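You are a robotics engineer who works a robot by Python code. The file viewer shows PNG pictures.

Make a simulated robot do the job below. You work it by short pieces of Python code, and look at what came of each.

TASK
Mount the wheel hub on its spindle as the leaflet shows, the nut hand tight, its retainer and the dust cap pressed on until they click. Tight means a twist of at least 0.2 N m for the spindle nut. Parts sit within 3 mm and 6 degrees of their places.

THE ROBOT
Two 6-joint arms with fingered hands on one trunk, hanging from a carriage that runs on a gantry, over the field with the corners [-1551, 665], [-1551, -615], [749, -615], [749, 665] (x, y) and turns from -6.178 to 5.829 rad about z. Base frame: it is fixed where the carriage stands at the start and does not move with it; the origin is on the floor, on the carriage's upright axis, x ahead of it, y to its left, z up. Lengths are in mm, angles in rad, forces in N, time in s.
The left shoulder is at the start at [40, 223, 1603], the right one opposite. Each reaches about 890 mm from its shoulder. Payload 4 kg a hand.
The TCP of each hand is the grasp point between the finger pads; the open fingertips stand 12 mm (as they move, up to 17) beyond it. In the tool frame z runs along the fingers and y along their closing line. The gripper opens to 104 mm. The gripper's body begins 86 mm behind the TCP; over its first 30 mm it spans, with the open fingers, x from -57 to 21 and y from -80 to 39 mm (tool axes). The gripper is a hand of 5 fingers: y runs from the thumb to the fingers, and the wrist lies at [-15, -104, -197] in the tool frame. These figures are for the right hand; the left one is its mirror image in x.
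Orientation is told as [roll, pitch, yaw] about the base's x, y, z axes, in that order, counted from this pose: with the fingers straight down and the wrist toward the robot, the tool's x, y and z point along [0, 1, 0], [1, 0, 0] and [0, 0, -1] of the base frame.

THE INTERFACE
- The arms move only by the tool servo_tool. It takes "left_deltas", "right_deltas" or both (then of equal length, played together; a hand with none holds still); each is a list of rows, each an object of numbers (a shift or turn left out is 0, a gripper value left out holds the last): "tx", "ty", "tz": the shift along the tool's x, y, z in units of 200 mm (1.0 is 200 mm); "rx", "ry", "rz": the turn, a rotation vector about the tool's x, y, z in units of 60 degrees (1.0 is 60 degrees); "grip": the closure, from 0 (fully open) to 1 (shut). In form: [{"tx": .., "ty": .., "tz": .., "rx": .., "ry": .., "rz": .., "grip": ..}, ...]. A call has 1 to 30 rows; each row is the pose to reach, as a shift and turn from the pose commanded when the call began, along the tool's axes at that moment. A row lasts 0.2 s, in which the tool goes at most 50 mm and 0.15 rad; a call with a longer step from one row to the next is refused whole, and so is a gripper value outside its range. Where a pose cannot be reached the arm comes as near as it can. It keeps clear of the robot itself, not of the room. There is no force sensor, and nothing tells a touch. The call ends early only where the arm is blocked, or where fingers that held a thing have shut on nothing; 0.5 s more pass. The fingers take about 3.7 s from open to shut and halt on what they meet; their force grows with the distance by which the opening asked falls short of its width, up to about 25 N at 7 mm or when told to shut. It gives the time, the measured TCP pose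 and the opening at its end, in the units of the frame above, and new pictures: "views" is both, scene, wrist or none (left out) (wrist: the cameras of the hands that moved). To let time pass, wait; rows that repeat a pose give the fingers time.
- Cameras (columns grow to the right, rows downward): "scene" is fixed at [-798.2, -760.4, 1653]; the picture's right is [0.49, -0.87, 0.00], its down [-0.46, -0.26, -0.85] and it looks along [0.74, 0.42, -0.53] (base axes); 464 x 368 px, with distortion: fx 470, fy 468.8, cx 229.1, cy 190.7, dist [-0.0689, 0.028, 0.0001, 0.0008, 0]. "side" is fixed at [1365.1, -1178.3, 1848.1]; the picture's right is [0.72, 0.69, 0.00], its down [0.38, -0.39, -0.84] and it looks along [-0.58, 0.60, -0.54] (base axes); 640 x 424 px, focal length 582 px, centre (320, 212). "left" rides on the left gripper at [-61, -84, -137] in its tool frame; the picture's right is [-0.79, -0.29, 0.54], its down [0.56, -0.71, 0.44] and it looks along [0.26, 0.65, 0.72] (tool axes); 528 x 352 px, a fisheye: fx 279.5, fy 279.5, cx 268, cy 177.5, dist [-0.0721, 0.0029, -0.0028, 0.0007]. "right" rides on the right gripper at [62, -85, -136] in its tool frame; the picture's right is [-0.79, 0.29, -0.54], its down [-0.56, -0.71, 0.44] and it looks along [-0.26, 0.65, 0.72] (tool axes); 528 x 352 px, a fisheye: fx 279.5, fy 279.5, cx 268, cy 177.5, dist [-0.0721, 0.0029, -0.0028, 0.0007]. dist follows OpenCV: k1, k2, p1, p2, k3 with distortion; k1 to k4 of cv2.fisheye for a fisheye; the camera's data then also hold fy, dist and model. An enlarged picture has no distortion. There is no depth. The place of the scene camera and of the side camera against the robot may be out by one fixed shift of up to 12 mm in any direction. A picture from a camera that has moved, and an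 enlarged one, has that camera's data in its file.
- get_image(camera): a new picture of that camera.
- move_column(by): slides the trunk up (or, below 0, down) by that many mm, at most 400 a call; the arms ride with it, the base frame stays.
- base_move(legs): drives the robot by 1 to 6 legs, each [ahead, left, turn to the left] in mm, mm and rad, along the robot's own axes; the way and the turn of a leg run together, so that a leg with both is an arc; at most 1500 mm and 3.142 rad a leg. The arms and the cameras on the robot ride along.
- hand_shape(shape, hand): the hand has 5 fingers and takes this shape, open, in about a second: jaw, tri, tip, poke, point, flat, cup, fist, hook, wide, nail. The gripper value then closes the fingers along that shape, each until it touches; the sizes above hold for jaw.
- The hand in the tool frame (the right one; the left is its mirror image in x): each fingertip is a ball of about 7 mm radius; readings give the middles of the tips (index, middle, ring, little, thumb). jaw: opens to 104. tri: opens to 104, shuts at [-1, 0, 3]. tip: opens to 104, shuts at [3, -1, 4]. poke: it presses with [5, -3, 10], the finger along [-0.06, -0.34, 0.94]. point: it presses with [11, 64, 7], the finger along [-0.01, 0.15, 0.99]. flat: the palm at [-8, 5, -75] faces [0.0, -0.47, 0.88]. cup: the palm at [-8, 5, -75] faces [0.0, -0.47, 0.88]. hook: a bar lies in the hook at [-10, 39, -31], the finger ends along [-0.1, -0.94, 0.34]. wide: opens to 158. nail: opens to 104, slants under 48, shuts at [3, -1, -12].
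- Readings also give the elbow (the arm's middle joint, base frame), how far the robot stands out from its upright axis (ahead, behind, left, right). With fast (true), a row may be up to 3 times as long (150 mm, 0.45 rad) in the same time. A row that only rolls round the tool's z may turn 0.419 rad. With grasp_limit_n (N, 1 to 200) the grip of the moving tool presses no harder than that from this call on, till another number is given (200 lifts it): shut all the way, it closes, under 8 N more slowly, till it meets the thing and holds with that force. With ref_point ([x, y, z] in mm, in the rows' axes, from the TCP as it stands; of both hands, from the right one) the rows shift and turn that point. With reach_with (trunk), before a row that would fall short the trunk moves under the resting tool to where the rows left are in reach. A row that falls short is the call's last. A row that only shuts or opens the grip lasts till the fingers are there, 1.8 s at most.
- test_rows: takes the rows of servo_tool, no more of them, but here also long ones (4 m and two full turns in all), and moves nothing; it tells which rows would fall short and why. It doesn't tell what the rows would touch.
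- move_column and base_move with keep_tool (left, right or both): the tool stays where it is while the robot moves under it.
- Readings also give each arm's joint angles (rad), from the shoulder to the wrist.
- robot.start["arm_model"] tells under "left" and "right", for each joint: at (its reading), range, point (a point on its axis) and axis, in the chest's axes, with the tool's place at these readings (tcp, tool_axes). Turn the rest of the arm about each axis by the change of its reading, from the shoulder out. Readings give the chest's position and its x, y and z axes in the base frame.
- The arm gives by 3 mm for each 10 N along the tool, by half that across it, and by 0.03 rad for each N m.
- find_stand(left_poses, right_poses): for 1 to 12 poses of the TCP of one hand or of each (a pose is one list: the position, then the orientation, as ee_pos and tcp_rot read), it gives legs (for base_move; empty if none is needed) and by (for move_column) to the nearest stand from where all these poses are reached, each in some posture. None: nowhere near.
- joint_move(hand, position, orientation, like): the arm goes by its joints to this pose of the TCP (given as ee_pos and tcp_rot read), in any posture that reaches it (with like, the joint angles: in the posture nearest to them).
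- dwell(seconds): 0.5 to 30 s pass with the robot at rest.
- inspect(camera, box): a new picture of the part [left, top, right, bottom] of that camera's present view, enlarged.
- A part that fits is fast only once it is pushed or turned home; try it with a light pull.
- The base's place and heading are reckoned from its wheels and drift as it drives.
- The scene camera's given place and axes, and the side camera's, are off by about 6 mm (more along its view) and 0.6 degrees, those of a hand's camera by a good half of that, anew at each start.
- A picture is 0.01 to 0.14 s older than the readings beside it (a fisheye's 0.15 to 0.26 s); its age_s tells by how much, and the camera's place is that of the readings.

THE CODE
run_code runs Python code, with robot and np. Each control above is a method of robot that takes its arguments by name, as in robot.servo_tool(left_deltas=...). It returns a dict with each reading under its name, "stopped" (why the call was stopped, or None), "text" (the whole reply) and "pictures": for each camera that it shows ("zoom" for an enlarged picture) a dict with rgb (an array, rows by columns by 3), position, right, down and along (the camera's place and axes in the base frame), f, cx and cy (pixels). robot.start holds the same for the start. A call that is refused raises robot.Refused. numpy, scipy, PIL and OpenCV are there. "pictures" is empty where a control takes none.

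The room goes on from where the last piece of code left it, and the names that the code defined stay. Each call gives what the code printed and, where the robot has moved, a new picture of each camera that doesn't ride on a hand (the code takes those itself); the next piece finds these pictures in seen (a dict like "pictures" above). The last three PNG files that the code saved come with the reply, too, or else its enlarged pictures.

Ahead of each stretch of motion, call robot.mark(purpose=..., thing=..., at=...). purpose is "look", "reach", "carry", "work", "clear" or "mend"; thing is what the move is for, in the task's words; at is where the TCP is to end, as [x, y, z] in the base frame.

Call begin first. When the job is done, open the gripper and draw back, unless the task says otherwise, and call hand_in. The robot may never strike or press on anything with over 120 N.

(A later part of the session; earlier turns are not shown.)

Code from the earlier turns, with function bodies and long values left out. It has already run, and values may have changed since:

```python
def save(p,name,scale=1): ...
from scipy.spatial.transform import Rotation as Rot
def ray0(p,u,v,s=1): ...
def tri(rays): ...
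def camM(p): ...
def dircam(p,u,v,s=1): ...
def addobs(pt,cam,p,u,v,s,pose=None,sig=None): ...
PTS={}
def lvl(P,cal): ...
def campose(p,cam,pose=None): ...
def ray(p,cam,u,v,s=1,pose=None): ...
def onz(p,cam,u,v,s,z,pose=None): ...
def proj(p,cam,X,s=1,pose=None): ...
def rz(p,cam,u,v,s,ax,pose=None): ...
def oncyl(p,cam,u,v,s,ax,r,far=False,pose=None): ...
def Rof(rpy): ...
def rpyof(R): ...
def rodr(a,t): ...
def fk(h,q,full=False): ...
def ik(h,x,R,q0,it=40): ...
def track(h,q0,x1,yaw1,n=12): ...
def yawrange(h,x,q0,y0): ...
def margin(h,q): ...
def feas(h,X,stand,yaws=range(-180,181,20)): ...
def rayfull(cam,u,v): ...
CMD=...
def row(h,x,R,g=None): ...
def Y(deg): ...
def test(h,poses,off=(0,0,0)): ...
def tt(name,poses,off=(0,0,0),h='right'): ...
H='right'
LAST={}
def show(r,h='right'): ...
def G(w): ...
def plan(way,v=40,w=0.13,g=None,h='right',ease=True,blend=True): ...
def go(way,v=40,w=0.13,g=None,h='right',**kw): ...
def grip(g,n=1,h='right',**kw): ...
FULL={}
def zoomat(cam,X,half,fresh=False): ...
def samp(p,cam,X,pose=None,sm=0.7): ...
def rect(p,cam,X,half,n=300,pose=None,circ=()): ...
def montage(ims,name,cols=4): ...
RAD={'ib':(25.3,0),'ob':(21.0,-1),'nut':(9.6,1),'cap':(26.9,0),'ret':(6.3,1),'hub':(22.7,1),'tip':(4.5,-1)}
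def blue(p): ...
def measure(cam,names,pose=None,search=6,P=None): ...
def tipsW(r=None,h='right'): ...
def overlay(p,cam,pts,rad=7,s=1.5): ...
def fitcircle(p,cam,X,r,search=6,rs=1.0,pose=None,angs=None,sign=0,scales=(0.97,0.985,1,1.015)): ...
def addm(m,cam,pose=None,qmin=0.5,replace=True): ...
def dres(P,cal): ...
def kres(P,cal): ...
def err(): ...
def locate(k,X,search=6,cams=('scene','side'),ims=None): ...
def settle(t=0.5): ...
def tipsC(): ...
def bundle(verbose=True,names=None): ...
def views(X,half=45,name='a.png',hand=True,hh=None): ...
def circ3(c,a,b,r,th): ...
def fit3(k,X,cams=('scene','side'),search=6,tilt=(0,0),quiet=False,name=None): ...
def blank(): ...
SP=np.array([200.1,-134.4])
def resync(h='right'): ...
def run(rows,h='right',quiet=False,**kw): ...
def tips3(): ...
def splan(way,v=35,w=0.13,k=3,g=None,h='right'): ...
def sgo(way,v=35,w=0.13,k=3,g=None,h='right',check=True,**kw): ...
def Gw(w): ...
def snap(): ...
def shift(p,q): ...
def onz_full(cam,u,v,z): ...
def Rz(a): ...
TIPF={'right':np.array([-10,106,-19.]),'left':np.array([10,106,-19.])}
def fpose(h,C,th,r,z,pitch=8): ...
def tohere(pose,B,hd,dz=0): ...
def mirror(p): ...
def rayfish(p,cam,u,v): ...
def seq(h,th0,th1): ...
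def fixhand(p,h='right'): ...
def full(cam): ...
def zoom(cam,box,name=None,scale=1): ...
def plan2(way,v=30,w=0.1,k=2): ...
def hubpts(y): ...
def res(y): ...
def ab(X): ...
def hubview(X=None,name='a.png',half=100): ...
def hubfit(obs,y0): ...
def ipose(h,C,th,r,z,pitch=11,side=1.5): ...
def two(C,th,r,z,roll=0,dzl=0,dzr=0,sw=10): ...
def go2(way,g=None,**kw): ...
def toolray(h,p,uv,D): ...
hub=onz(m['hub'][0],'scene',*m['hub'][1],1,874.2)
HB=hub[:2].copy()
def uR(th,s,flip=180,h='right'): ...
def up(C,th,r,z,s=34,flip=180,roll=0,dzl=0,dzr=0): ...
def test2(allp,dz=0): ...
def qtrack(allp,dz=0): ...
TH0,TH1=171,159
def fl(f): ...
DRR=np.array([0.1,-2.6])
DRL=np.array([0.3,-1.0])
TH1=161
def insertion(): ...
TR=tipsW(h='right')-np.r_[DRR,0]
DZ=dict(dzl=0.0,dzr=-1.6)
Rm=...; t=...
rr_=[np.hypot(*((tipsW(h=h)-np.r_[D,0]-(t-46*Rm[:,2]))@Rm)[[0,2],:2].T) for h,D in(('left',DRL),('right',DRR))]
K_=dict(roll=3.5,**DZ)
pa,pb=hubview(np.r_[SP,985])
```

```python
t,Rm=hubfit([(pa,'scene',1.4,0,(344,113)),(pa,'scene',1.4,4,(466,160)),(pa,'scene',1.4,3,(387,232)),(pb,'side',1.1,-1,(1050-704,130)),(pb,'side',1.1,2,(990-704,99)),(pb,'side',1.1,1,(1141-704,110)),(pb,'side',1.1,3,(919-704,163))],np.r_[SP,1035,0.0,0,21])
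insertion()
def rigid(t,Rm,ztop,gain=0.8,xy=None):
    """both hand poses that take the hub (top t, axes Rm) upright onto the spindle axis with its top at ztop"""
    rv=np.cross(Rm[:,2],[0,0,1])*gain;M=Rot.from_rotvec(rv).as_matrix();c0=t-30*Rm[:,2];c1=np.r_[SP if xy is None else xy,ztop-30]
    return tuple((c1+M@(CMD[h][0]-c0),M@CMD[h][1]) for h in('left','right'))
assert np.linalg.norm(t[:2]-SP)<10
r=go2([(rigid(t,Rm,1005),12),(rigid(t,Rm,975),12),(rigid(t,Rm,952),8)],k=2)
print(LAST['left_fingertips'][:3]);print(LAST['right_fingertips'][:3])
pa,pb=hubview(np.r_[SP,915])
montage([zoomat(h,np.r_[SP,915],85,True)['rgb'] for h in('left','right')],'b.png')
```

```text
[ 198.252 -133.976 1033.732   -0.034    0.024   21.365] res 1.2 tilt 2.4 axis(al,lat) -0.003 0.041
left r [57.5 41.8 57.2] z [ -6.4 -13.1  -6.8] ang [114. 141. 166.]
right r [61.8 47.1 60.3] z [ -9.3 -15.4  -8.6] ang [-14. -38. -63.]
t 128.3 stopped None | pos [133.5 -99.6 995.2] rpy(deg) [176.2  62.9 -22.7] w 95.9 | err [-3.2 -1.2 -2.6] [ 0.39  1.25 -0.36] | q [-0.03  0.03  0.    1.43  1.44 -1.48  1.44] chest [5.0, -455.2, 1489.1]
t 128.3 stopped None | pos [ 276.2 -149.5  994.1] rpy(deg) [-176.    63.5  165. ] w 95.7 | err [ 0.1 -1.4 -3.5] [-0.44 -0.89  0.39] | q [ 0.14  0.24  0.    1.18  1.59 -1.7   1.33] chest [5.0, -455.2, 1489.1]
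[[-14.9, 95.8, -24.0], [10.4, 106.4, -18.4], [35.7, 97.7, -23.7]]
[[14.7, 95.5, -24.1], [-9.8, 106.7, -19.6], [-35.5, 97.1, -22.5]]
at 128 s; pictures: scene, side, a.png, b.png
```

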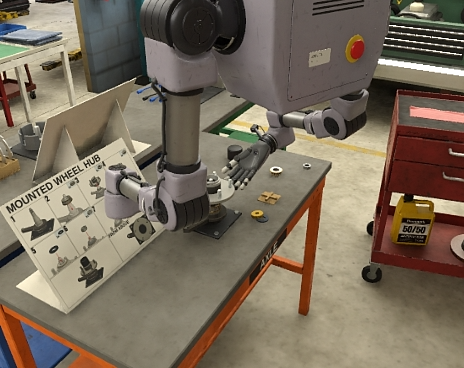

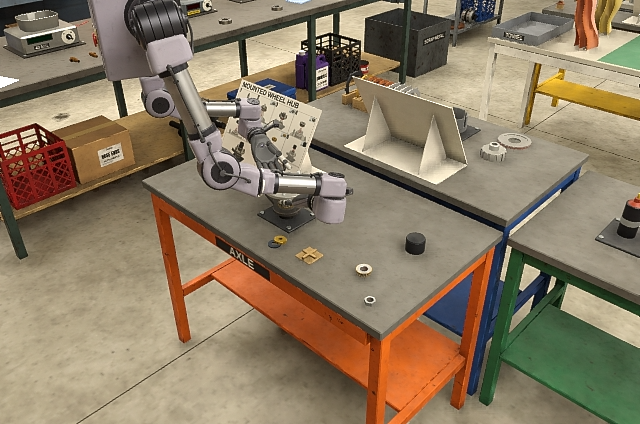

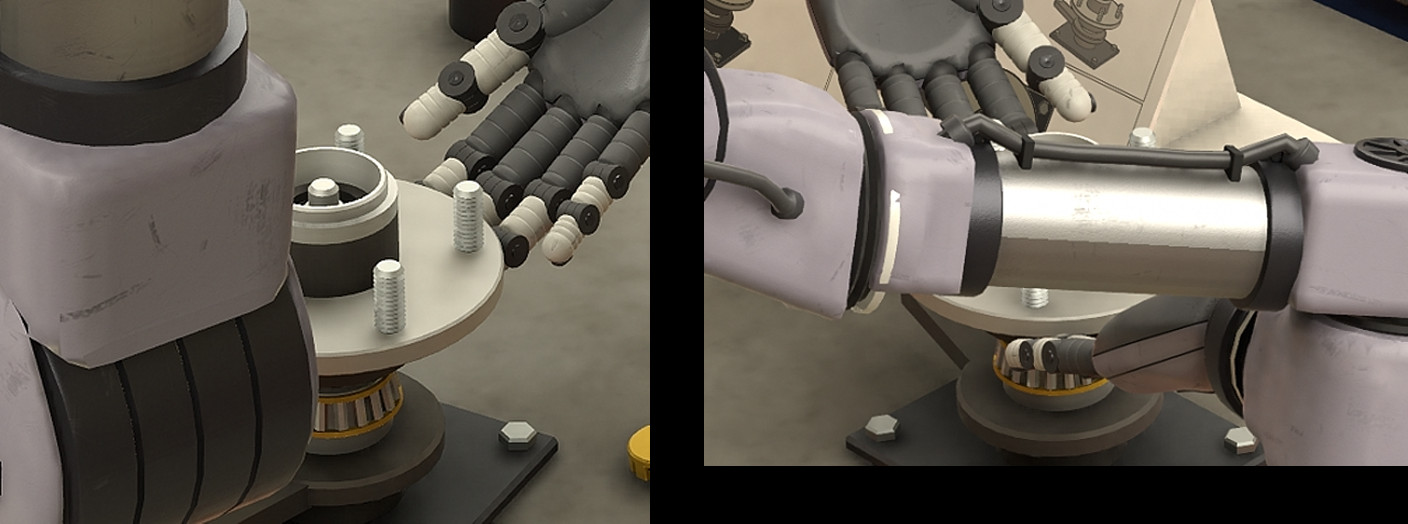

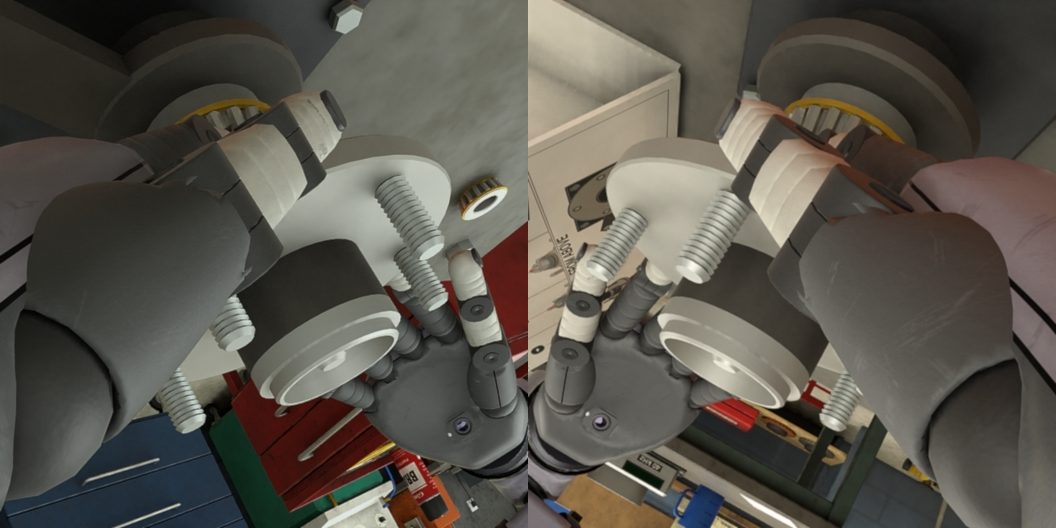

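```python
def shifted(d,dl=(0,0,0),dr=(0,0,0)): return ((CMD['left'][0]+d+np.array(dl),CMD['left'][1]),(CMD['right'][0]+d+np.array(dr),CMD['right'][1]))
u1=np.array([np.cos(np.radians(TH1)),np.sin(np.radians(TH1)),0])
r=go2([(shifted([-0.3,0.5,-26]),6),(shifted([-0.3,0.5,-39],5*u1,-5*u1),4)],k=1.5);settle()
print(LAST['left_fingertips'][:3]);print(LAST['right_fingertips'][:3])
c,_,_=fit3('hub',np.r_[SP,924],('scene',));m,i=measure('scene',['hub'],P={'hub':np.r_[SP,924]},search=6)
pa,pb=hubview(np.r_[SP,890])
```

```text
t 130.8 stopped None | pos [130.2 -95.1 959.3] rpy(deg) [176.3  61.7 -22.2] w 95.9 | err [-1.5  1.1  0.5] [-0.05  0.13  0.05] | q [ 0.04  0.04  0.    1.2   1.48 -1.47  1.28] chest [5.6, -454.2, 1487.7]
t 130.8 stopped None | pos [ 279.9 -147.8  958.5] rpy(deg) [-176.1   62.5  164.6] w 0.0 | err [-0.6  1.4 -0.1] [-0.1   0.15  0.14] | q [ 0.26  0.21  0.    0.87  1.54 -1.71  1.14] chest [5.6, -454.2, 1487.7]
t 131.3 stopped None | pos [ 279.9 -148.   958.4] rpy(deg) [-175.9   62.5  164.7] w 0.0 | err [-0.6  1.2 -0.2] [-0.19  0.11  0.11] | q [ 0.26  0.21  0.    0.87  1.54 -1.71  1.14] chest [5.5, -454.3, 1487.6]
[[-15.7, 96.2, -24.4], [10.3, 107.1, -21.1], [35.7, 96.8, -22.8]]
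[[15.6, 96.2, -24.1], [-10.3, 105.4, -18.5], [-35.0, 97.2, -23.2]]
hub ('scene',) centre [ 196.59 -137.07  926.82] tilt(deg about x,y) [-0.1  0.2] q 0.87 | in tool [-14.95  66.92  59.14]
scene hub [ 0.42 -0.21  0.  ] 22.63 0.91
at 131 s; pictures: scene, side, a.png
```

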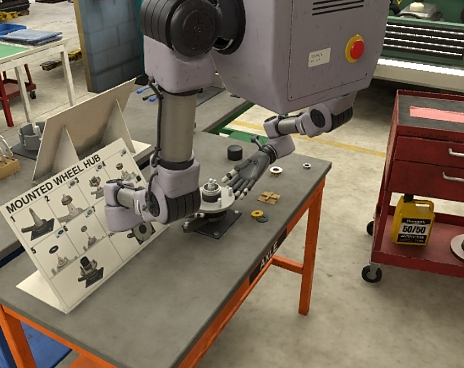

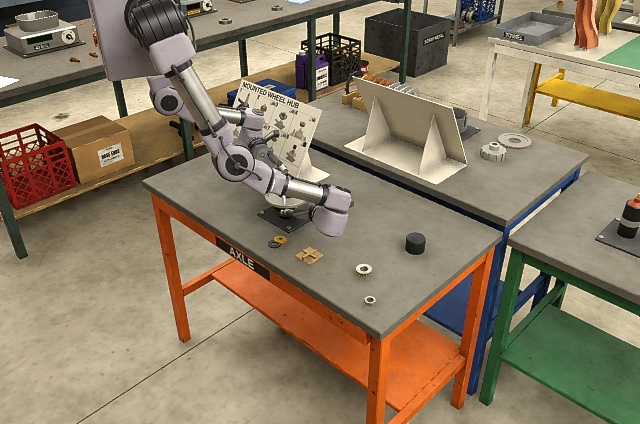

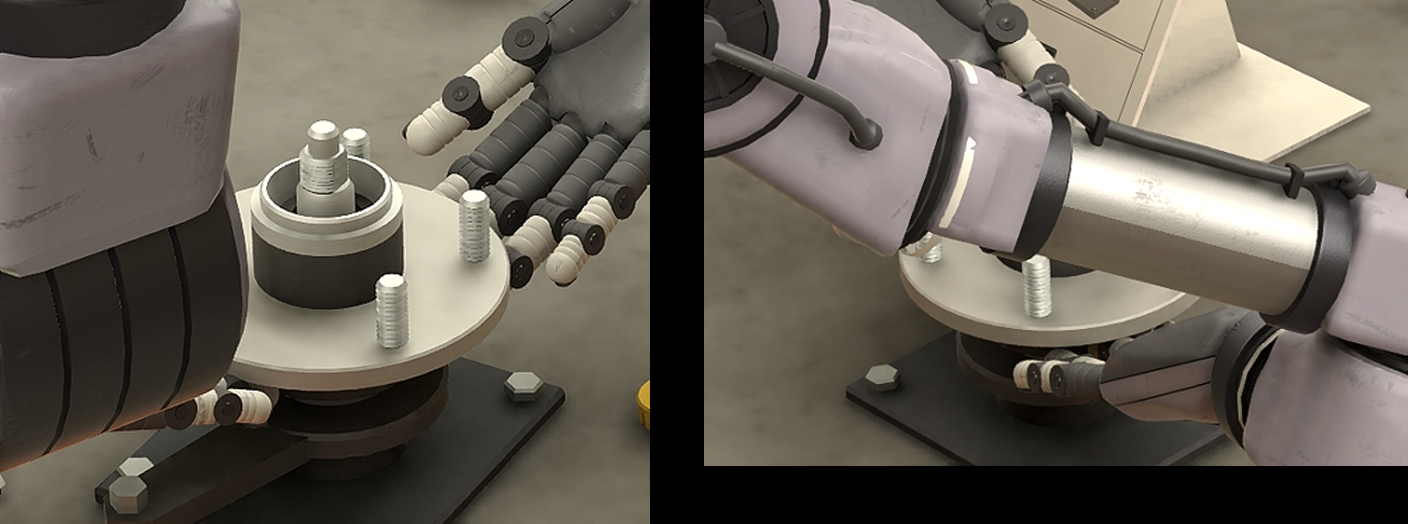

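```python
def feas(h,X,stand,yaws=range(-120,181,15)):
    bx,by,hd,cz=stand;Rb=Rz(hd);x=Rb.T@(np.array(X)-[bx,by,cz]);s=''
    for y in yaws:
        q,e,sv=ik(h,x,Y(y),[0.1,0.3,0,1.3,0,-0.8,-np.radians(y)*0.9],30);c='.'
        if e<1e-3: c=('#' if margin(h,q)>0.1 and sv>0.08 else '+') if q[5]<0 else 'f'
        s+=c+('|' if y in(-15,75) else '')
    return s
TG={'sp_hi':[*SP,1005],'sp':[*SP,940],'ob':[563,-184,812],'wash':[282,-266,805],'wash_hi':[282,-266,960],'nut':[657,-267,810],'cap':[600,5,828]}
for st in [(59,-504,110,1488),(40,-470,105,1488),(0,-450,100,1488),(-40,-400,90,1488),(40,-460,110,1510)]:
    print(st)
    for k,X in TG.items(): print('  %-7s'%k,feas('right',X,st))
blank()
```

```text
(59, -504, 110, 1488)
  sp_hi   +.....+#|######|##.....
  sp      ++++++##|######|##+....
  ob      #####+.f|####+.|.......
  wash    #######+|######|######.
  wash_hi +++++###|#++###|###+...
  nut     ####..ff|......|.......
  cap     +######+|......|.......
(40, -470, 105, 1488)
  sp_hi   .......+|######|##.....
  sp      +....++#|######|##+....
  ob      #####+.f|#####.|.......
  wash    #######+|######|######.
  wash_hi +..++##+|++++##|###+...
  nut     ####..ff|......|.......
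  cap     +#######|......|.......
(0, -450, 100, 1488)
  sp_hi   .......#|######|##.....
  sp      ++..++##|######|##+....
  ob      #####+.+|###...|.......
  wash    #######+|######|######.
  wash_hi #++####+|+++++#|####...
  nut     ####..f.|......|.......
  cap     .+#####+|......|.......
(-40, -400, 90, 1488)
  sp_hi   .......+|######|##.....
  sp      +.....+#|######|##+....
  ob      ######++|###...|.......
  wash    #######+|######|######.
  wash_hi #######+|++..++|####...
  nut     ####..f.|......|.......
  cap     ...####+|......|.......
(40, -460, 110, 1510)
  sp_hi   +.....+#|######|##+....
  sp      +++++###|######|###....
  ob      #####..f|###...|.......
  wash    #######.|+#####|#####+.
  wash_hi ++++#+++|+..++#|####...
  nut     ###..ff.|......|.......
  cap     +#####+.|......|.......
at 131 s; pictures: z.png
```

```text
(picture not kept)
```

```python
def uvec(a): return np.array([np.cos(np.radians(a)),np.sin(np.radians(a)),0])
def chest():
    A=np.array(LAST['chest axes']);return np.array(LAST['chest position']),np.degrees(np.arctan2(A[0,1],A[0,0]))
cp,hd=chest();BN=np.array([30,-462.]);HN=104
def fromnew(x,R): M=Rz(hd-HN);return np.r_[cp[:2],0]+M@(np.array(x,float)-np.r_[BN,0]),M@R
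w1=shifted([0,0,0],46*uvec(176),46*uvec(-25));w2=shifted([0,0,90],60*uvec(190),70*uvec(-45))
parkR=uR(hd+90,34,180,'left');parkL=(np.r_[cp[:2],0]+Rz(hd)@[240,110,985]-parkR@TIPF['left'],parkR)
w3=(parkL,(w2[1][0]+30*uvec(-60)+[0,0,30],w2[1][1]))
test2([w1,w2,w3])
hov=fromnew([563,-184,900],Y(HN-70))
A=Rz(hd).T
q0,e,_=ik('right',A@(w3[1][0]-cp),A@w3[1][1],np.array(LAST['right_joint angles']));print(q0,e)
for yy in(-100,-70,-40,0,20):
    hv=fromnew([563,-184,900],Y(HN+yy));q1,e,sv=ik('right',A@(hv[0]-cp),A@hv[1],[0.1,0.3,0,1.3,0,-0.8,-np.radians(yy)*0.9]);q2,e2,sv2=ik('right',A@(hv[0]-cp-[0,0,90]),A@hv[1],q1);print(yy,q1.round(2),round(e,3),round(sv,2),q2.round(2),round(e2,3),round(sv2,2))
for yy in(-30,0,30,60):
    hv=fromnew([*SP,975],Y(HN+yy));q1,e,sv=ik('right',A@(hv[0]-cp),A@hv[1],[0.1,0.3,0,1.3,0,-0.8,-np.radians(yy)*0.9]);print('sp',yy,q1.round(2),round(e,3))
blank()
```

```text
['every row is in reach']
[-0.0712  0.5777  0.      1.5384  1.9729 -1.6521  1.4864] 7.239799531037292e-05
-100 [-0.74  0.68  0.    1.7  -0.05 -1.22  2.17] 0.0 0.35 [-0.5   0.47  0.    1.28 -0.23 -0.99  2.08] 0.0 0.39
-70 [-0.91  0.75  0.    1.66 -0.27 -0.8   2.02] 0.0 0.32 [-0.62  0.51  0.    1.25 -0.44 -0.58  1.91] 0.0 0.24
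-40 [-1.02  0.88  0.    1.48 -0.79 -0.33  2.28] 0.0 0.1 [-0.68  0.72  0.    1.03 -1.76 -0.07  3.  ] 0.01 0.04
0 [-1.05  0.98  0.    1.56  0.81  0.12  0.17] 0.02 0.01 [-0.63  0.85  0.    1.14  2.37 -0.32 -1.57] 0.0 0.11
20 [-1.15  1.15  0.    1.73  1.33  0.08 -0.49] 0.162 0.02 [-0.51  0.85  0.    0.97  2.29 -0.65 -1.83] 0.0 0.19
sp -30 [-0.59 -0.39  0.    2.13 -0.56 -0.9   0.42] 0.0
sp 0 [-0.61 -0.15  0.    2.24 -0.05 -0.97 -0.11] 0.0
sp 30 [-0.59  0.16  0.    2.27  0.41 -1.09 -0.48] 0.0
sp 60 [-0.49  0.37  0.    2.22  0.81 -1.26 -0.87] 0.0
at 131 s; pictures: scene, side, z.png
```

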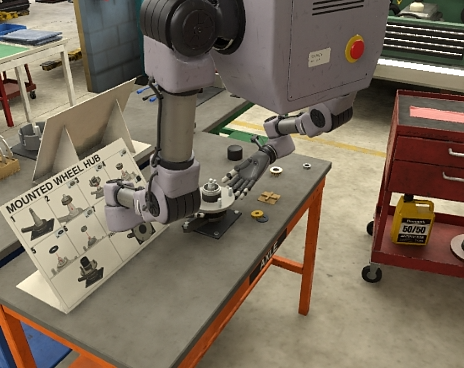

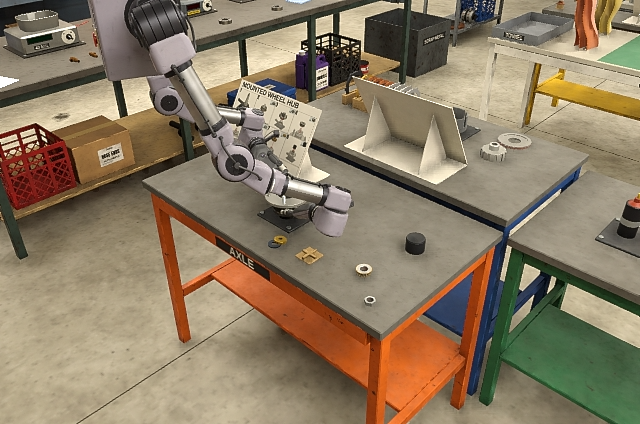

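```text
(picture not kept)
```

```python
BN=np.array([-70,-385.]);HN=hd
parkL=(np.r_[cp[:2],0]+Rz(hd)@[220,120,1010]-parkR@TIPF['left'],parkR)
hov=fromnew([563,-184,900],Y(HN-10))
q1,e,sv=ik('right',A@(hov[0]-cp),A@hov[1],[0.1,0.3,0,1.3,0,-0.8,0.2]);print(q1,e,sv)
for yy in(-40,-25,-10,10,30):
    hv=fromnew([563,-184,812],Y(HN+yy));print(yy,ik('right',A@(hv[0]-cp),A@hv[1],q1))
q0,e,_=ik('right',A@(w2[1][0]-cp),A@w2[1][1],np.array(LAST['right_joint angles']))
way=[(w1,16),(w2,30)]
for s_ in(0.25,0.5,0.75,1):
    x_,R_=fk('right',q0+(q1-q0)*s_);pr=(cp+A.T@x_+[0,0,30*np.sin(np.pi*s_)],A.T@R_) if s_<1 else hov
    f=min(1,2*s_);pl=(w2[0][0]+(parkL[0]-w2[0][0])*f,Rot.from_rotvec(f*Rot.from_matrix(parkL[1]@w2[0][1].T).as_rotvec()).as_matrix()@w2[0][1])
    way.append(((pl,pr),38));print('tip',(pr[0]+pr[1]@TIPF['right']).round(0),'rot',np.degrees(np.linalg.norm(Rot.from_matrix(pr[1]@CMD['right'][1].T).as_rotvec())).round(0))
print(len(plan2(way,w=0.145,k=1.5)[0]));test2([w[0] for w in way]);blank()
```

```text
[-0.094   0.5252  0.      1.4105  0.4523 -0.6968  0.14  ] 2.988010587904929e-05 0.3155697956934793
-40 (array([ 0.0864,  0.3052,  0.    ,  0.9065, -0.2414, -0.5152,  0.93  ]), np.float64(2.022340487080663e-06), np.float64(0.2314503639401153))
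-25 (array([ 0.0685,  0.3491,  0.    ,  0.9579,  0.1074, -0.4482,  0.4338]), np.float64(9.21413283869498e-05), np.float64(0.22525533732392608))
-10 (array([ 0.0771,  0.409 ,  0.    ,  0.9861,  0.5538, -0.4718, -0.1437]), np.float64(3.597013152432702e-05), np.float64(0.19837555702754792))
10 (array([ 0.1559,  0.4899,  0.    ,  0.895 ,  1.067 , -0.6172, -0.8602]), np.float64(4.930733417105988e-07), np.float64(0.16632718204710453))
30 (array([ 0.4192,  0.5245,  0.    ,  0.4781,  1.3406, -0.8509, -1.5447]), np.float64(8.299262705887617e-06), np.float64(0.03817237573550952))
tip [ 399. -186.  884.] rot 30.0
tip [ 525. -186.  862.] rot 63.0
tip [ 637. -184.  879.] rot 97.0
tip [ 705. -170.  919.] rot 132.0
25
['every row is in reach']
at 131 s; pictures: scene, side, z.png
```

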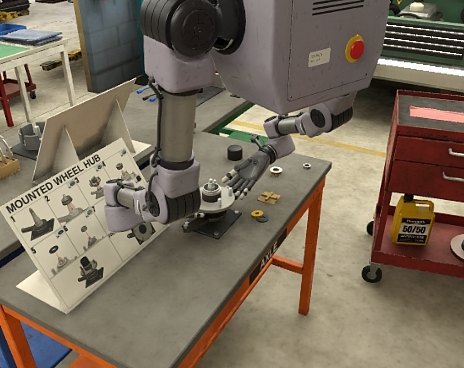

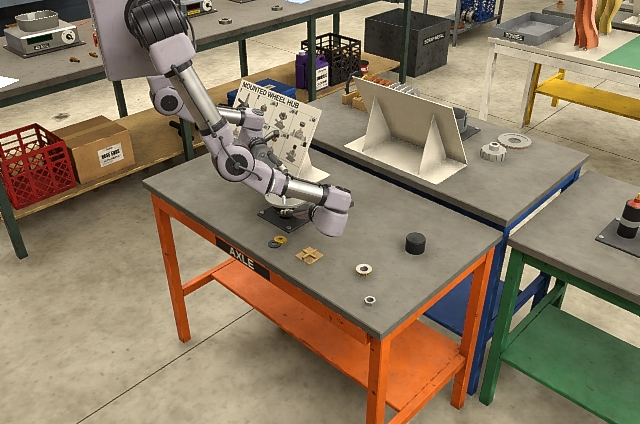

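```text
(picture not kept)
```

```python
for k_ in(2,3,4):
    (pl,pr),v_=way[k_];way[k_]=((pl,(pr[0]+[0,0,25],pr[1])),v_)
robot.mark(purpose='clear',thing='wheel hub',at=hov[0].tolist())
r=go2(way,w=0.145,k=1.5)
robot.mark(purpose='reach',thing='outer bearing',at=[563,-184,813])
def drive(B):
    cp0,hd0=chest();d=Rz(hd0).T@np.r_[np.array(B)-cp0[:2],0];r=robot.base_move(legs=[[float(d[0]),float(d[1]),0]]);LAST.update(r);cp1,hd1=chest();M=Rz(hd1-hd0)
    for h in CMD: CMD[h]=[np.r_[cp1[:2],0]+M@(CMD[h][0]-np.r_[cp0[:2],0]),M@CMD[h][1]]
    show(r);return r
r=robot.hand_shape(shape='tri',hand='right');LAST.update(r)
r=drive(BN);settle()
fit3('hub',np.r_[SP,924.2])
ob=locate('ob',PTS['ob'],search=3)
m1,i1=measure('right',['ob','nut'],search=9);fit3('ob',PTS['ob'],('right',),search=9)
views(np.r_[SP,900],85,hand=False);save(FULL['right'],'b.png')
```

```text
t 136.8 stopped None | pos [ -43.4 -182.3 1113.1] rpy(deg) [179.7  62.1 -23.5] w 0.0 | err [-0.1  0.2  0.5] [-0.11  0.05  0.11] | q [-0.54  0.68  0.    2.06  2.03 -1.25  1.47] chest [5.5, -454.3, 1487.6]
t 136.8 stopped None | pos [ 636.9 -252.7  899.7] rpy(deg) [ 0.2 -0.2 56.6] w 0.0 | err [-1.6  0.6 -0.3] [0.24 0.05 0.04] | q [-0.09  0.52  0.    1.4   0.46 -0.69  0.13] chest [5.5, -454.3, 1487.6]
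t 139.2 stopped None | pos [ 562.3 -182.4  900. ] rpy(deg) [ 0.1 -0.2 56.7] w 101.3 | err [-0.6  0.9  0. ] [ 0.25 -0.03  0.09] | q [-0.09  0.52  0.    1.4   0.46 -0.69  0.13] chest [-69.9, -384.3, 1487.7]
t 139.7 stopped None | pos [ 562.2 -182.4  900. ] rpy(deg) [ 0.1 -0.2 56.7] w 101.3 | err [-0.7  0.9  0. ] [ 0.25 -0.03  0.09] | q [-0.09  0.52  0.    1.4   0.46 -0.69  0.13] chest [-70.1, -384.1, 1487.7]
hub ('scene', 'side') centre [ 201.54 -133.87  923.19] tilt(deg about x,y) [ 0.1 -0.2] q 0.52 | in tool [ 328.83 -157.75  -23.19]
scene ob [ 0.04 -0.01  0.  ] 20.98 0.98
side ob [-0.04  0.03  0.  ] 20.96 1.0
-> ob [ 565.08 -183.9   816.68] [0.01 0.01]
right ob [ 0.21 -2.42  0.  ] 20.95 1.0
right nut [ 0.13 -2.49  0.  ] 9.59 1.0
ob ('right',) centre [ 565.13 -186.33  817.01] tilt(deg about x,y) [-0.3  0.1] q 1.0 | in tool [-3.53 -1.25 82.99]
at 140 s; pictures: scene, side, a.png, b.png
```

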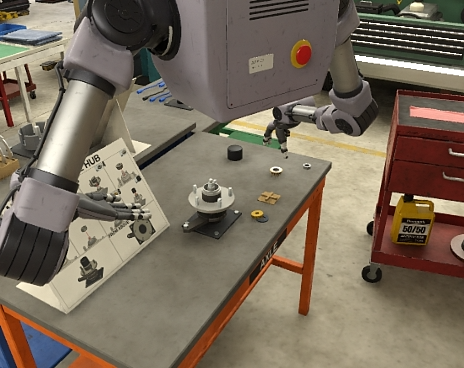

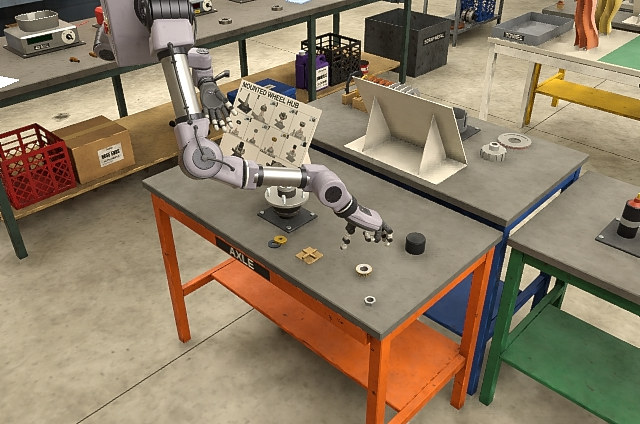

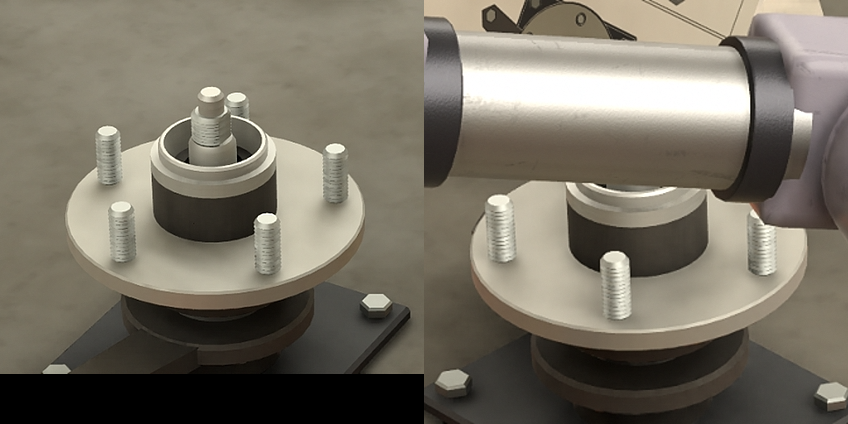

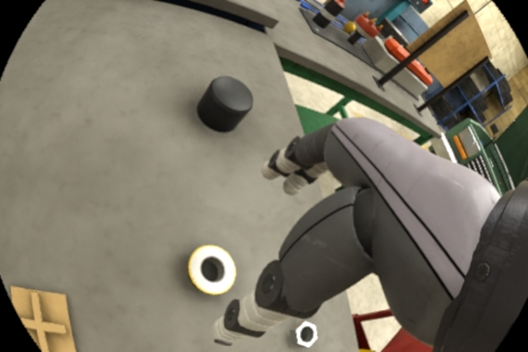

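```python
def yawof(R): return np.degrees(rpyof(R)[2])
yo=yawof(CMD[H][1])
tgt=np.array([565.2,-186.3,815.0])-Y(yo)@[-0.5,0.2,0]
r=sgo([(tgt+[0,0,22],Y(yo),12),(tgt,Y(yo),8)],k=2,g=G(52));settle()
c,_,_=fit3('ob',ob,('right',));m1,i1=measure('right',['ob'],P={'ob':ob})
q_=CMD[H][1].T@(onz(m1['ob'][0],'right',*m1['ob'][1],1,ob[2])-CMD[H][0]);print(q_)
assert np.linalg.norm(q_[:2]-[-0.5,0.2])<1.8
r=grip(G(30),n=2,grasp_limit_n=8);print(tips3())
fit3('ob',ob)
views(tgt,40);
```

```text
t 142.2 stopped None | pos [ 563.7 -184.1  813.6] rpy(deg) [ 0.1 -0.1 56.7] w 51.7 | err [-1.   2.1 -1.4] [0.16 0.03 0.09] | q [ 0.08  0.42  0.    0.99  0.57 -0.47 -0.15] chest [-70.2, -384.1, 1487.7]
t 142.7 stopped None | pos [ 563.7 -184.   813.8] rpy(deg) [ 0.1 -0.2 56.7] w 51.7 | err [-1.   2.2 -1.2] [ 0.25 -0.03  0.09] | q [ 0.08  0.42  0.    0.99  0.57 -0.47 -0.15] chest [-70.2, -384.1, 1487.7]
ob ('right',) centre [ 565.53 -186.41  816.65] tilt(deg about x,y) [-0.2 -0.3] q 0.71 | in tool [-0.84  0.29 -1.65]
right ob [ 0.41 -2.51  0.  ] 20.91 0.79
[-0.7989  0.2698 -1.6849]
t 144.2 stopped None | pos [ 563.6 -184.1  813.5] rpy(deg) [ 0.1 -0.2 56.7] w 37.7 | err [-1.1  2.1 -1.5] [ 0.25 -0.03  0.09] | q [ 0.08  0.42  0.    0.99  0.57 -0.47 -0.15] chest [-70.2, -384.1, 1487.7]
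[[7.8, 25.2, 4.3], [-10.4, 24.7, 4.1], [0.0, -27.7, 3.2]]
ob ('scene', 'side') centre [ 565.17 -183.86  817.03] tilt(deg about x,y) [-0.1  0.2] q 0.63 | in tool [ 0.87  2.23 -2.03]
at 144 s; pictures: scene, side, a.png
```

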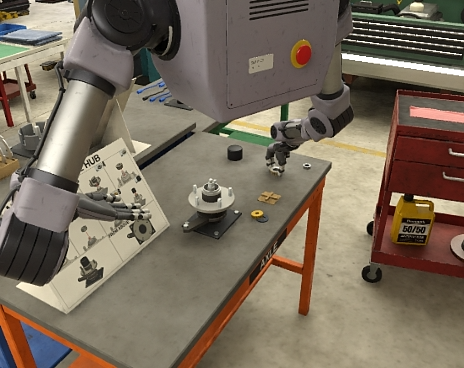

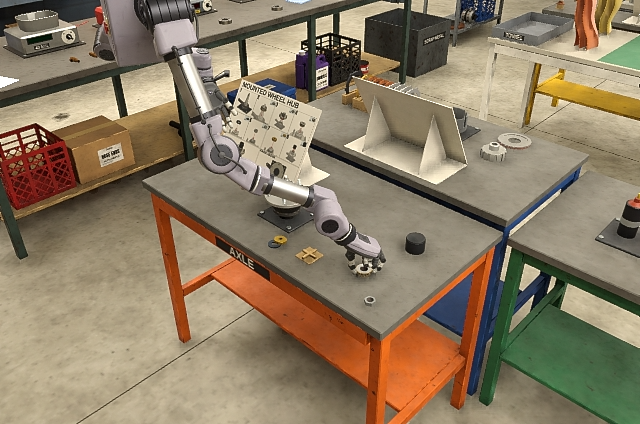

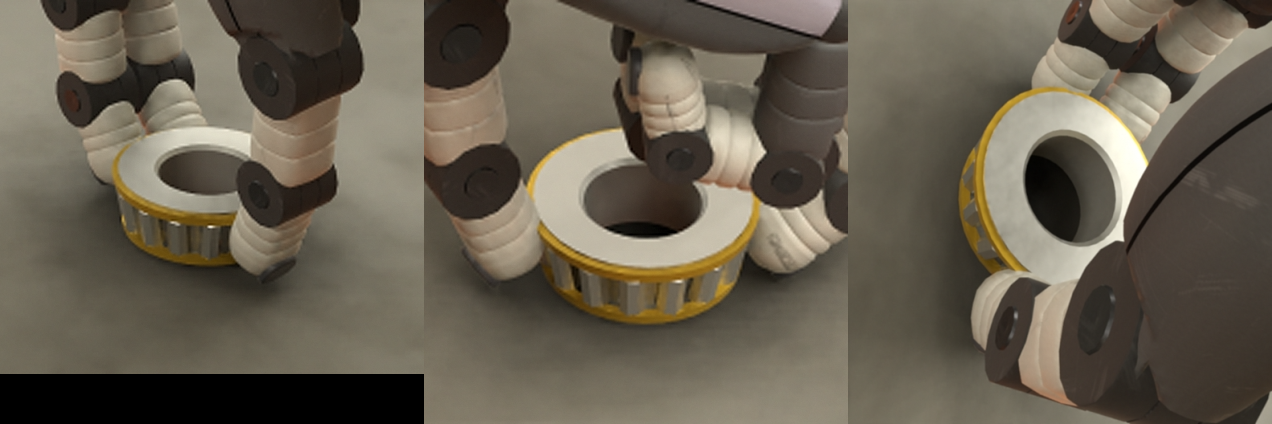

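```python
DR=np.array([0.3,-2.4,0])
robot.mark(purpose='carry',thing='outer bearing',at=[*SP,934])
r=go([(tgt+[0,0,10],Y(yo))],v=4)
c,tl,_=fit3('ob',ob+[0,0,10]);assert abs(c[2]-ob[2]-10)<2 and np.abs(tl).max()<4
ys=100
S3=np.r_[SP,0]+DR-Y(ys)@[-0.8,0.3,0]
r=sgo([(tgt+[-20,0,60],Y(yo+3),18),(S3+[120,-15,975],Y(ys-15),34),(S3+[0,0,984],Y(ys),28),(S3+[0,0,960],Y(ys),8)],k=3);settle()
c,tl,_=fit3('ob',np.r_[SP,962]);print(tips3())
views(np.r_[SP,950],45);
```

```text
t 145.5 stopped None | pos [ 563.5 -184.6  823.3] rpy(deg) [ 0.2 -0.1 56.7] w 37.6 | err [-1.2  1.6 -1.7] [0.22 0.13 0.15] | q [ 0.05  0.43  0.    1.05  0.54 -0.5  -0.11] chest [-70.2, -384.1, 1487.7]
ob ('scene', 'side') centre [ 565.54 -184.1   827.46] tilt(deg about x,y) [-0.2  0.2] q 0.59 | in tool [ 0.43  2.23 -2.46]
Traceback (most recent call last):
  File "code83", line 7, in <module>
    r=sgo([(tgt+[-20,0,60],Y(yo+3),18),(S3+[120,-15,975],Y(ys-15),34),(S3+[0,0,984],Y(ys),28),(S3+[0,0,960],Y(ys),8)],k=3);settle()
  File "code41", line 19, in sgo
    assert 'every row' in t_,t_
           ^^^^^^^^^^^^^^^^^
AssertionError: right hand would fall short: row 16, 17, 18, 19, 20, 21 (row 16: the arm would meet the robot's body; short by 12.0 mm and 0.017 rad; another posture of the arm reaches the last pose; with reach_with the robot looks for a place from which the rows are in reach)
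at 145 s; pictures: scene, side, 683_zoom.png, 684_zoom.png
```

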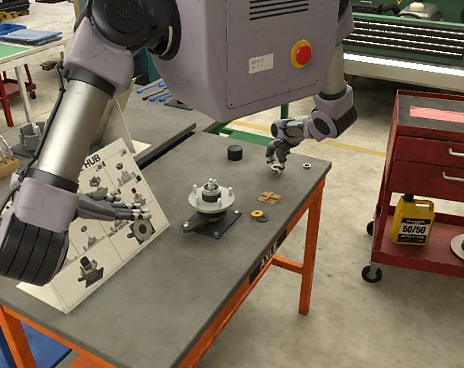

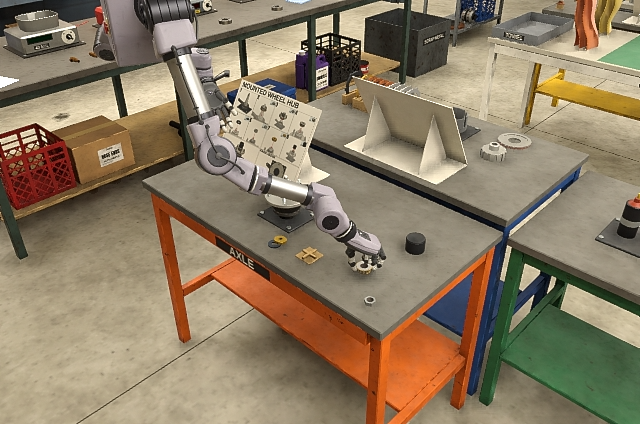

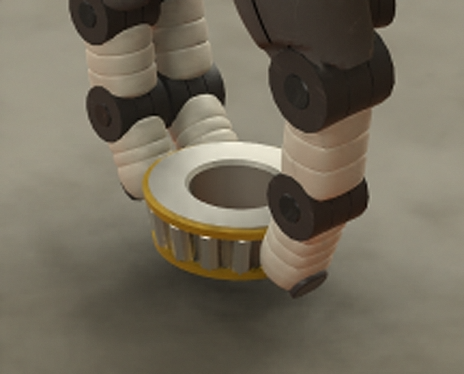

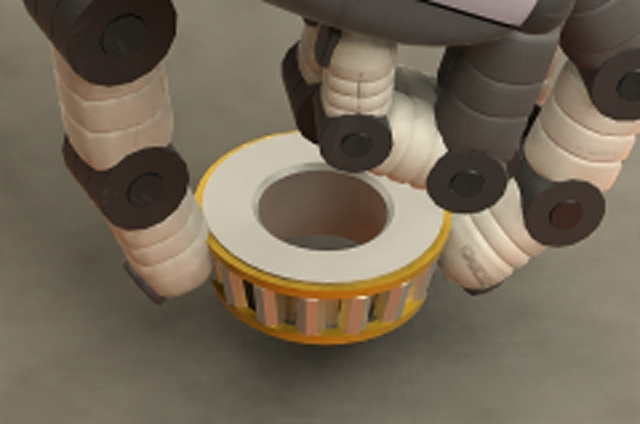

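```python
for dz in(0,60,120):
    for z in(980,940):
        a=test('right',[(S3+[0,0,z-dz],Y(y)) for y in range(140,0,-10)]).split('\n')[0][:110]
        b=test('right',[(S3+[0,0,z-dz],Y(y)) for y in range(140,231,10)]).split('\n')[0][:110]
        print(dz,z,'\n down:',a,'\n up:',b)
blank()
```

```text
0 980 
 down: right hand would fall short: row 4, 5, 6, 7, 8, 9, 10, 11, 12, 13, 14 (row 4: the arm would meet the robot's b 
 up: right hand would fall short: row 5, 6, 7, 8, 9, 10 (row 5: joint 5 at its end (1 is at the shoulder); short by
0 940 
 down: right hand would fall short: row 5, 6, 7, 8, 9, 10, 11, 12, 13, 14 (row 5: the arm would meet the robot's body 
 up: right hand would fall short: row 6, 7, 8, 9, 10 (row 6: joint 5 at its end (1 is at the shoulder); short by 1.
60 980 
 down: right hand would fall short: row 5, 6, 7, 8, 9, 10, 11, 12, 13, 14 (row 5: the arm would meet the robot's body 
 up: right hand would fall short: row 7, 8, 9, 10 (row 7: joint 5 at its end (1 is at the shoulder); short by 3.0 m
60 940 
 down: right hand would fall short: row 6, 7, 8, 9, 10, 11, 12, 13, 14 (row 6: the arm would meet the robot's body; s 
 up: right hand would fall short: row 9, 10 (row 9: the arm would meet the robot's body; short by 0.0 mm and 0.087 
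120 980 
 down: right hand would fall short: row 6, 7, 8, 9, 10, 11, 12, 13, 14 (row 6: the arm would meet the robot's body; s 
 up: right hand would fall short: row 10 (row 10: the arm would meet the robot's body; short by 0.0 mm and 0.209 ra
120 940 
 down: right hand would fall short: row 7, 8, 9, 10, 11, 12, 13, 14 (row 7: the arm would meet the robot's body; shor 
 up: right hand would fall short: row 10 (row 10: the arm would meet the robot's body; short by 0.0 mm and 0.105 ra
at 145 s; pictures: scene, side, z.png
```

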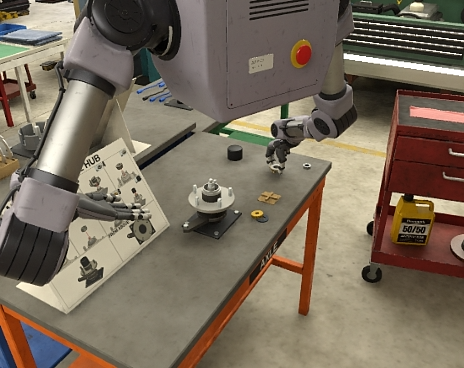

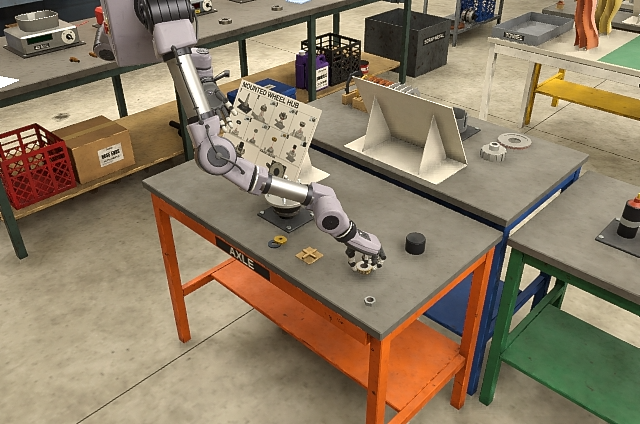

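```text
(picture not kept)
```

```python
ys=128
S3=np.r_[SP,0]+DR-Y(ys)@[-0.8,0.3,0]
r=sgo([(tgt+[-25,0,65],Y(yo+8),20),(S3+[120,-15,972],Y(ys-18),36),(S3+[0,0,983],Y(ys),28),(S3+[0,0,960],Y(ys),8)],k=3);settle()
c,tl,_=fit3('ob',np.r_[SP,962]);print(tips3())
views(np.r_[SP,950],45);
```

```text
t 149.7 stopped None | pos [ 198.7 -137.6  960.6] rpy(deg) [ -0.2  -0.1 128.1] w 37.6 | err [-1.3 -0.1  0.6] [ 0.23 -0.11  0.06] | q [-0.25 -0.12  0.    2.05  0.46 -1.5  -1.09] chest [-70.2, -384.1, 1487.7]
t 150.2 stopped None | pos [ 198.8 -137.7  960.2] rpy(deg) [ -0.2  -0.1 128.2] w 37.6 | err [-1.2 -0.2  0.2] [ 0.23 -0.11  0.17] | q [-0.25 -0.12  0.    2.05  0.46 -1.5  -1.09] chest [-70.2, -384.1, 1487.7]
ob ('scene', 'side') centre [ 200.61 -135.16  962.15] tilt(deg about x,y) [-0.2 -0.1] q 0.67 | in tool [-1.98  1.46 -2.15]
[[7.8, 25.2, 4.3], [-10.4, 24.7, 4.1], [0.0, -27.7, 3.2]]
at 150 s; pictures: scene, side, a.png
```

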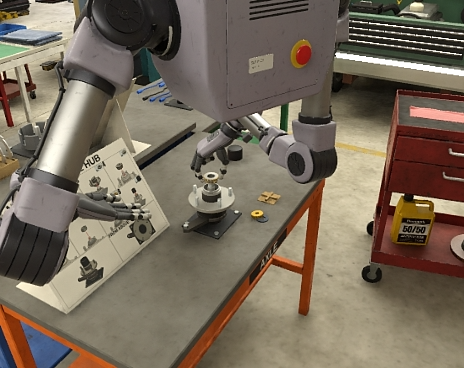

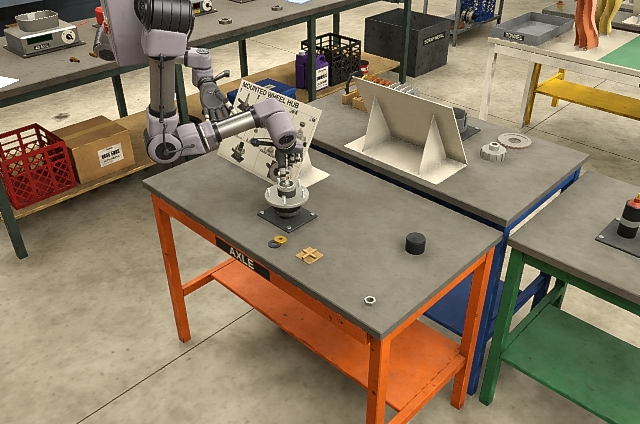

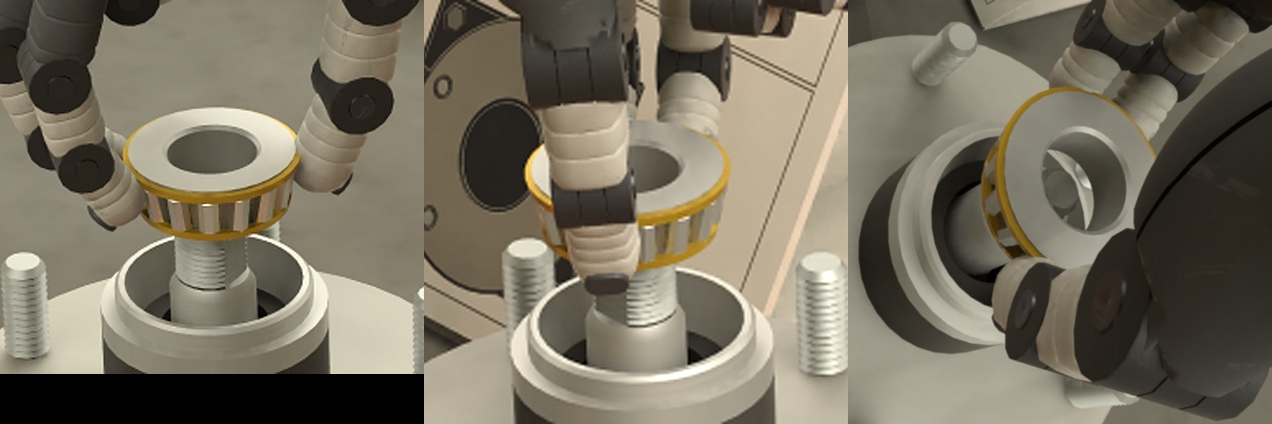

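```python
p0=CMD[H][0]+np.r_[SP-c[:2],0]
r=sgo([([*p0[:2],953],Y(ys),6),([*p0[:2],935.3],Y(ys),5)],k=1.5)
c,tl,_=fit3('ob',np.r_[SP,937.5])
assert abs(c[2]-937.5)<2 and np.abs(tl).max()<4
robot.mark(purpose='clear',thing='outer bearing',at=[*SP,975])
r=grip(G(52))
c,tl,_=fit3('ob',np.r_[SP,927],search=10)
views(np.r_[SP,935],45);
```

```text
t 151.7 stopped None | pos [ 200.2 -135.1  934.9] rpy(deg) [ -0.1  -0.1 128.2] w 37.6 | err [ 0.8  1.7 -0.4] [ 0.16 -0.02  0.17] | q [-0.25 -0.11  0.    1.97  0.47 -1.43 -1.12] chest [-70.2, -384.1, 1487.7]
ob ('scene', 'side') centre [ 200.66 -134.02  937.7 ] tilt(deg about x,y) [-0.5  0.3] q 0.66 | in tool [-2.65  1.42 -2.4 ]
t 153.5 stopped None | pos [ 200.2 -135.   935. ] rpy(deg) [ -0.2  -0.1 128.1] w 51.8 | err [ 0.8  1.8 -0.3] [ 0.23 -0.11  0.06] | q [-0.25 -0.11  0.    1.97  0.47 -1.43 -1.12] chest [-70.2, -384.1, 1487.7]
ob ('scene', 'side') centre [ 200.49 -134.04  926.15] tilt(deg about x,y) [-0.1 -0.1] q 0.56 | in tool [-2.51  1.5   9.15]
at 154 s; pictures: scene, side, a.png
```

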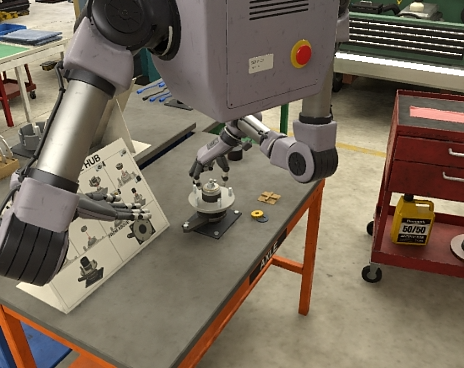

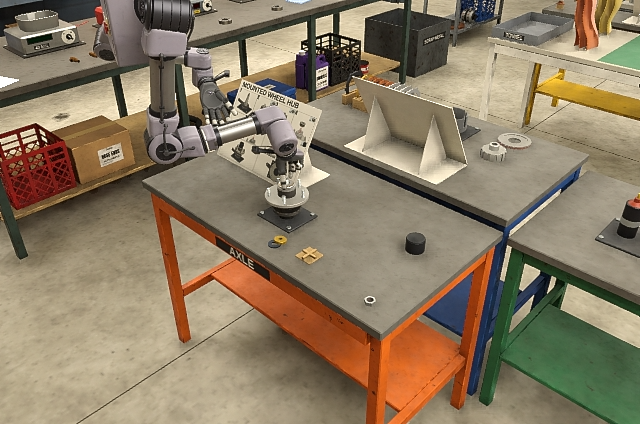

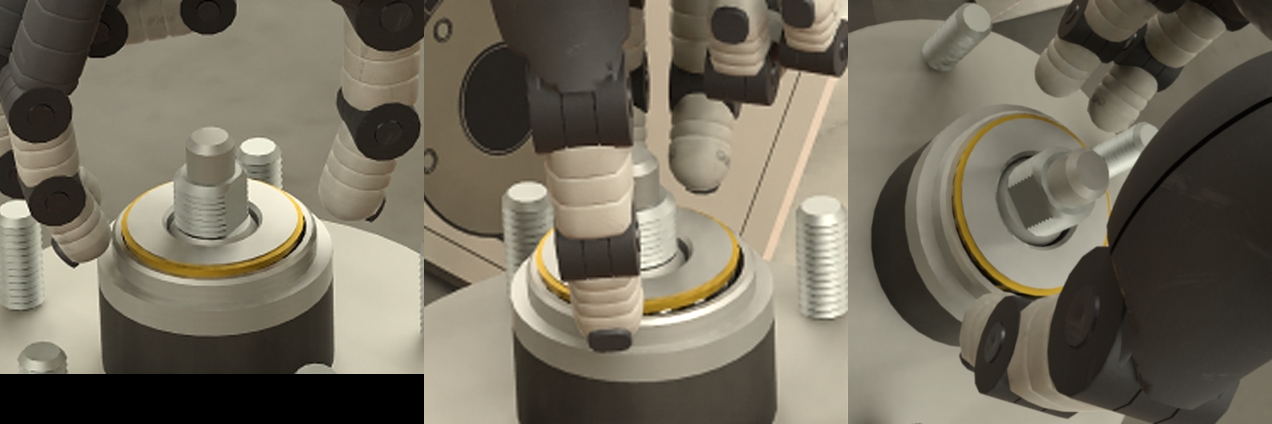

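```python
pc=zoomat('right',np.r_[SP,932]+DR,20,True);p1_=zoomat('scene',np.r_[SP,932],20)
RAD['retO']=(18.0,0);RAD['wash']=(19.7,0)
print(PTS['ret'],PTS['wash'])
for c_ in('scene','side'): full(c_)
p2_=zoomat('scene',PTS['wash']+[0,8,3],35);p3_=zoomat('side',PTS['wash']+[0,8,3],35)
montage([rect(pc,'right',np.r_[SP,926.2]+DR,15,400),rect(p1_,'scene',np.r_[SP,926.2],15,400),rect(p2_,'scene',PTS['wash'],24,400),rect(p3_,'side',PTS['wash'],24,400)],'a.png')
fit3('retO',PTS['ret'],tilt=(-6,0),search=3,name='b.png');locate('ret',PTS['ret'],search=3);
```

```text
[ 287.8775 -245.3145  813.4652] [ 283.3553 -265.967   804.6933]
retO ('scene', 'side') centre [ 287.63 -246.17  813.32] tilt(deg about x,y) [-6.1  1. ] q 0.58 | in tool [  -2.14 -140.5   121.98]
scene ret [0.14 0.88 0.  ] 6.11 0.48
side ret [0.78 0.05 0.  ] 5.72 0.5
-> ret [ 288.17 -244.58  813.15] [0.29 0.29]
at 154 s; pictures: a.png, b.png
```

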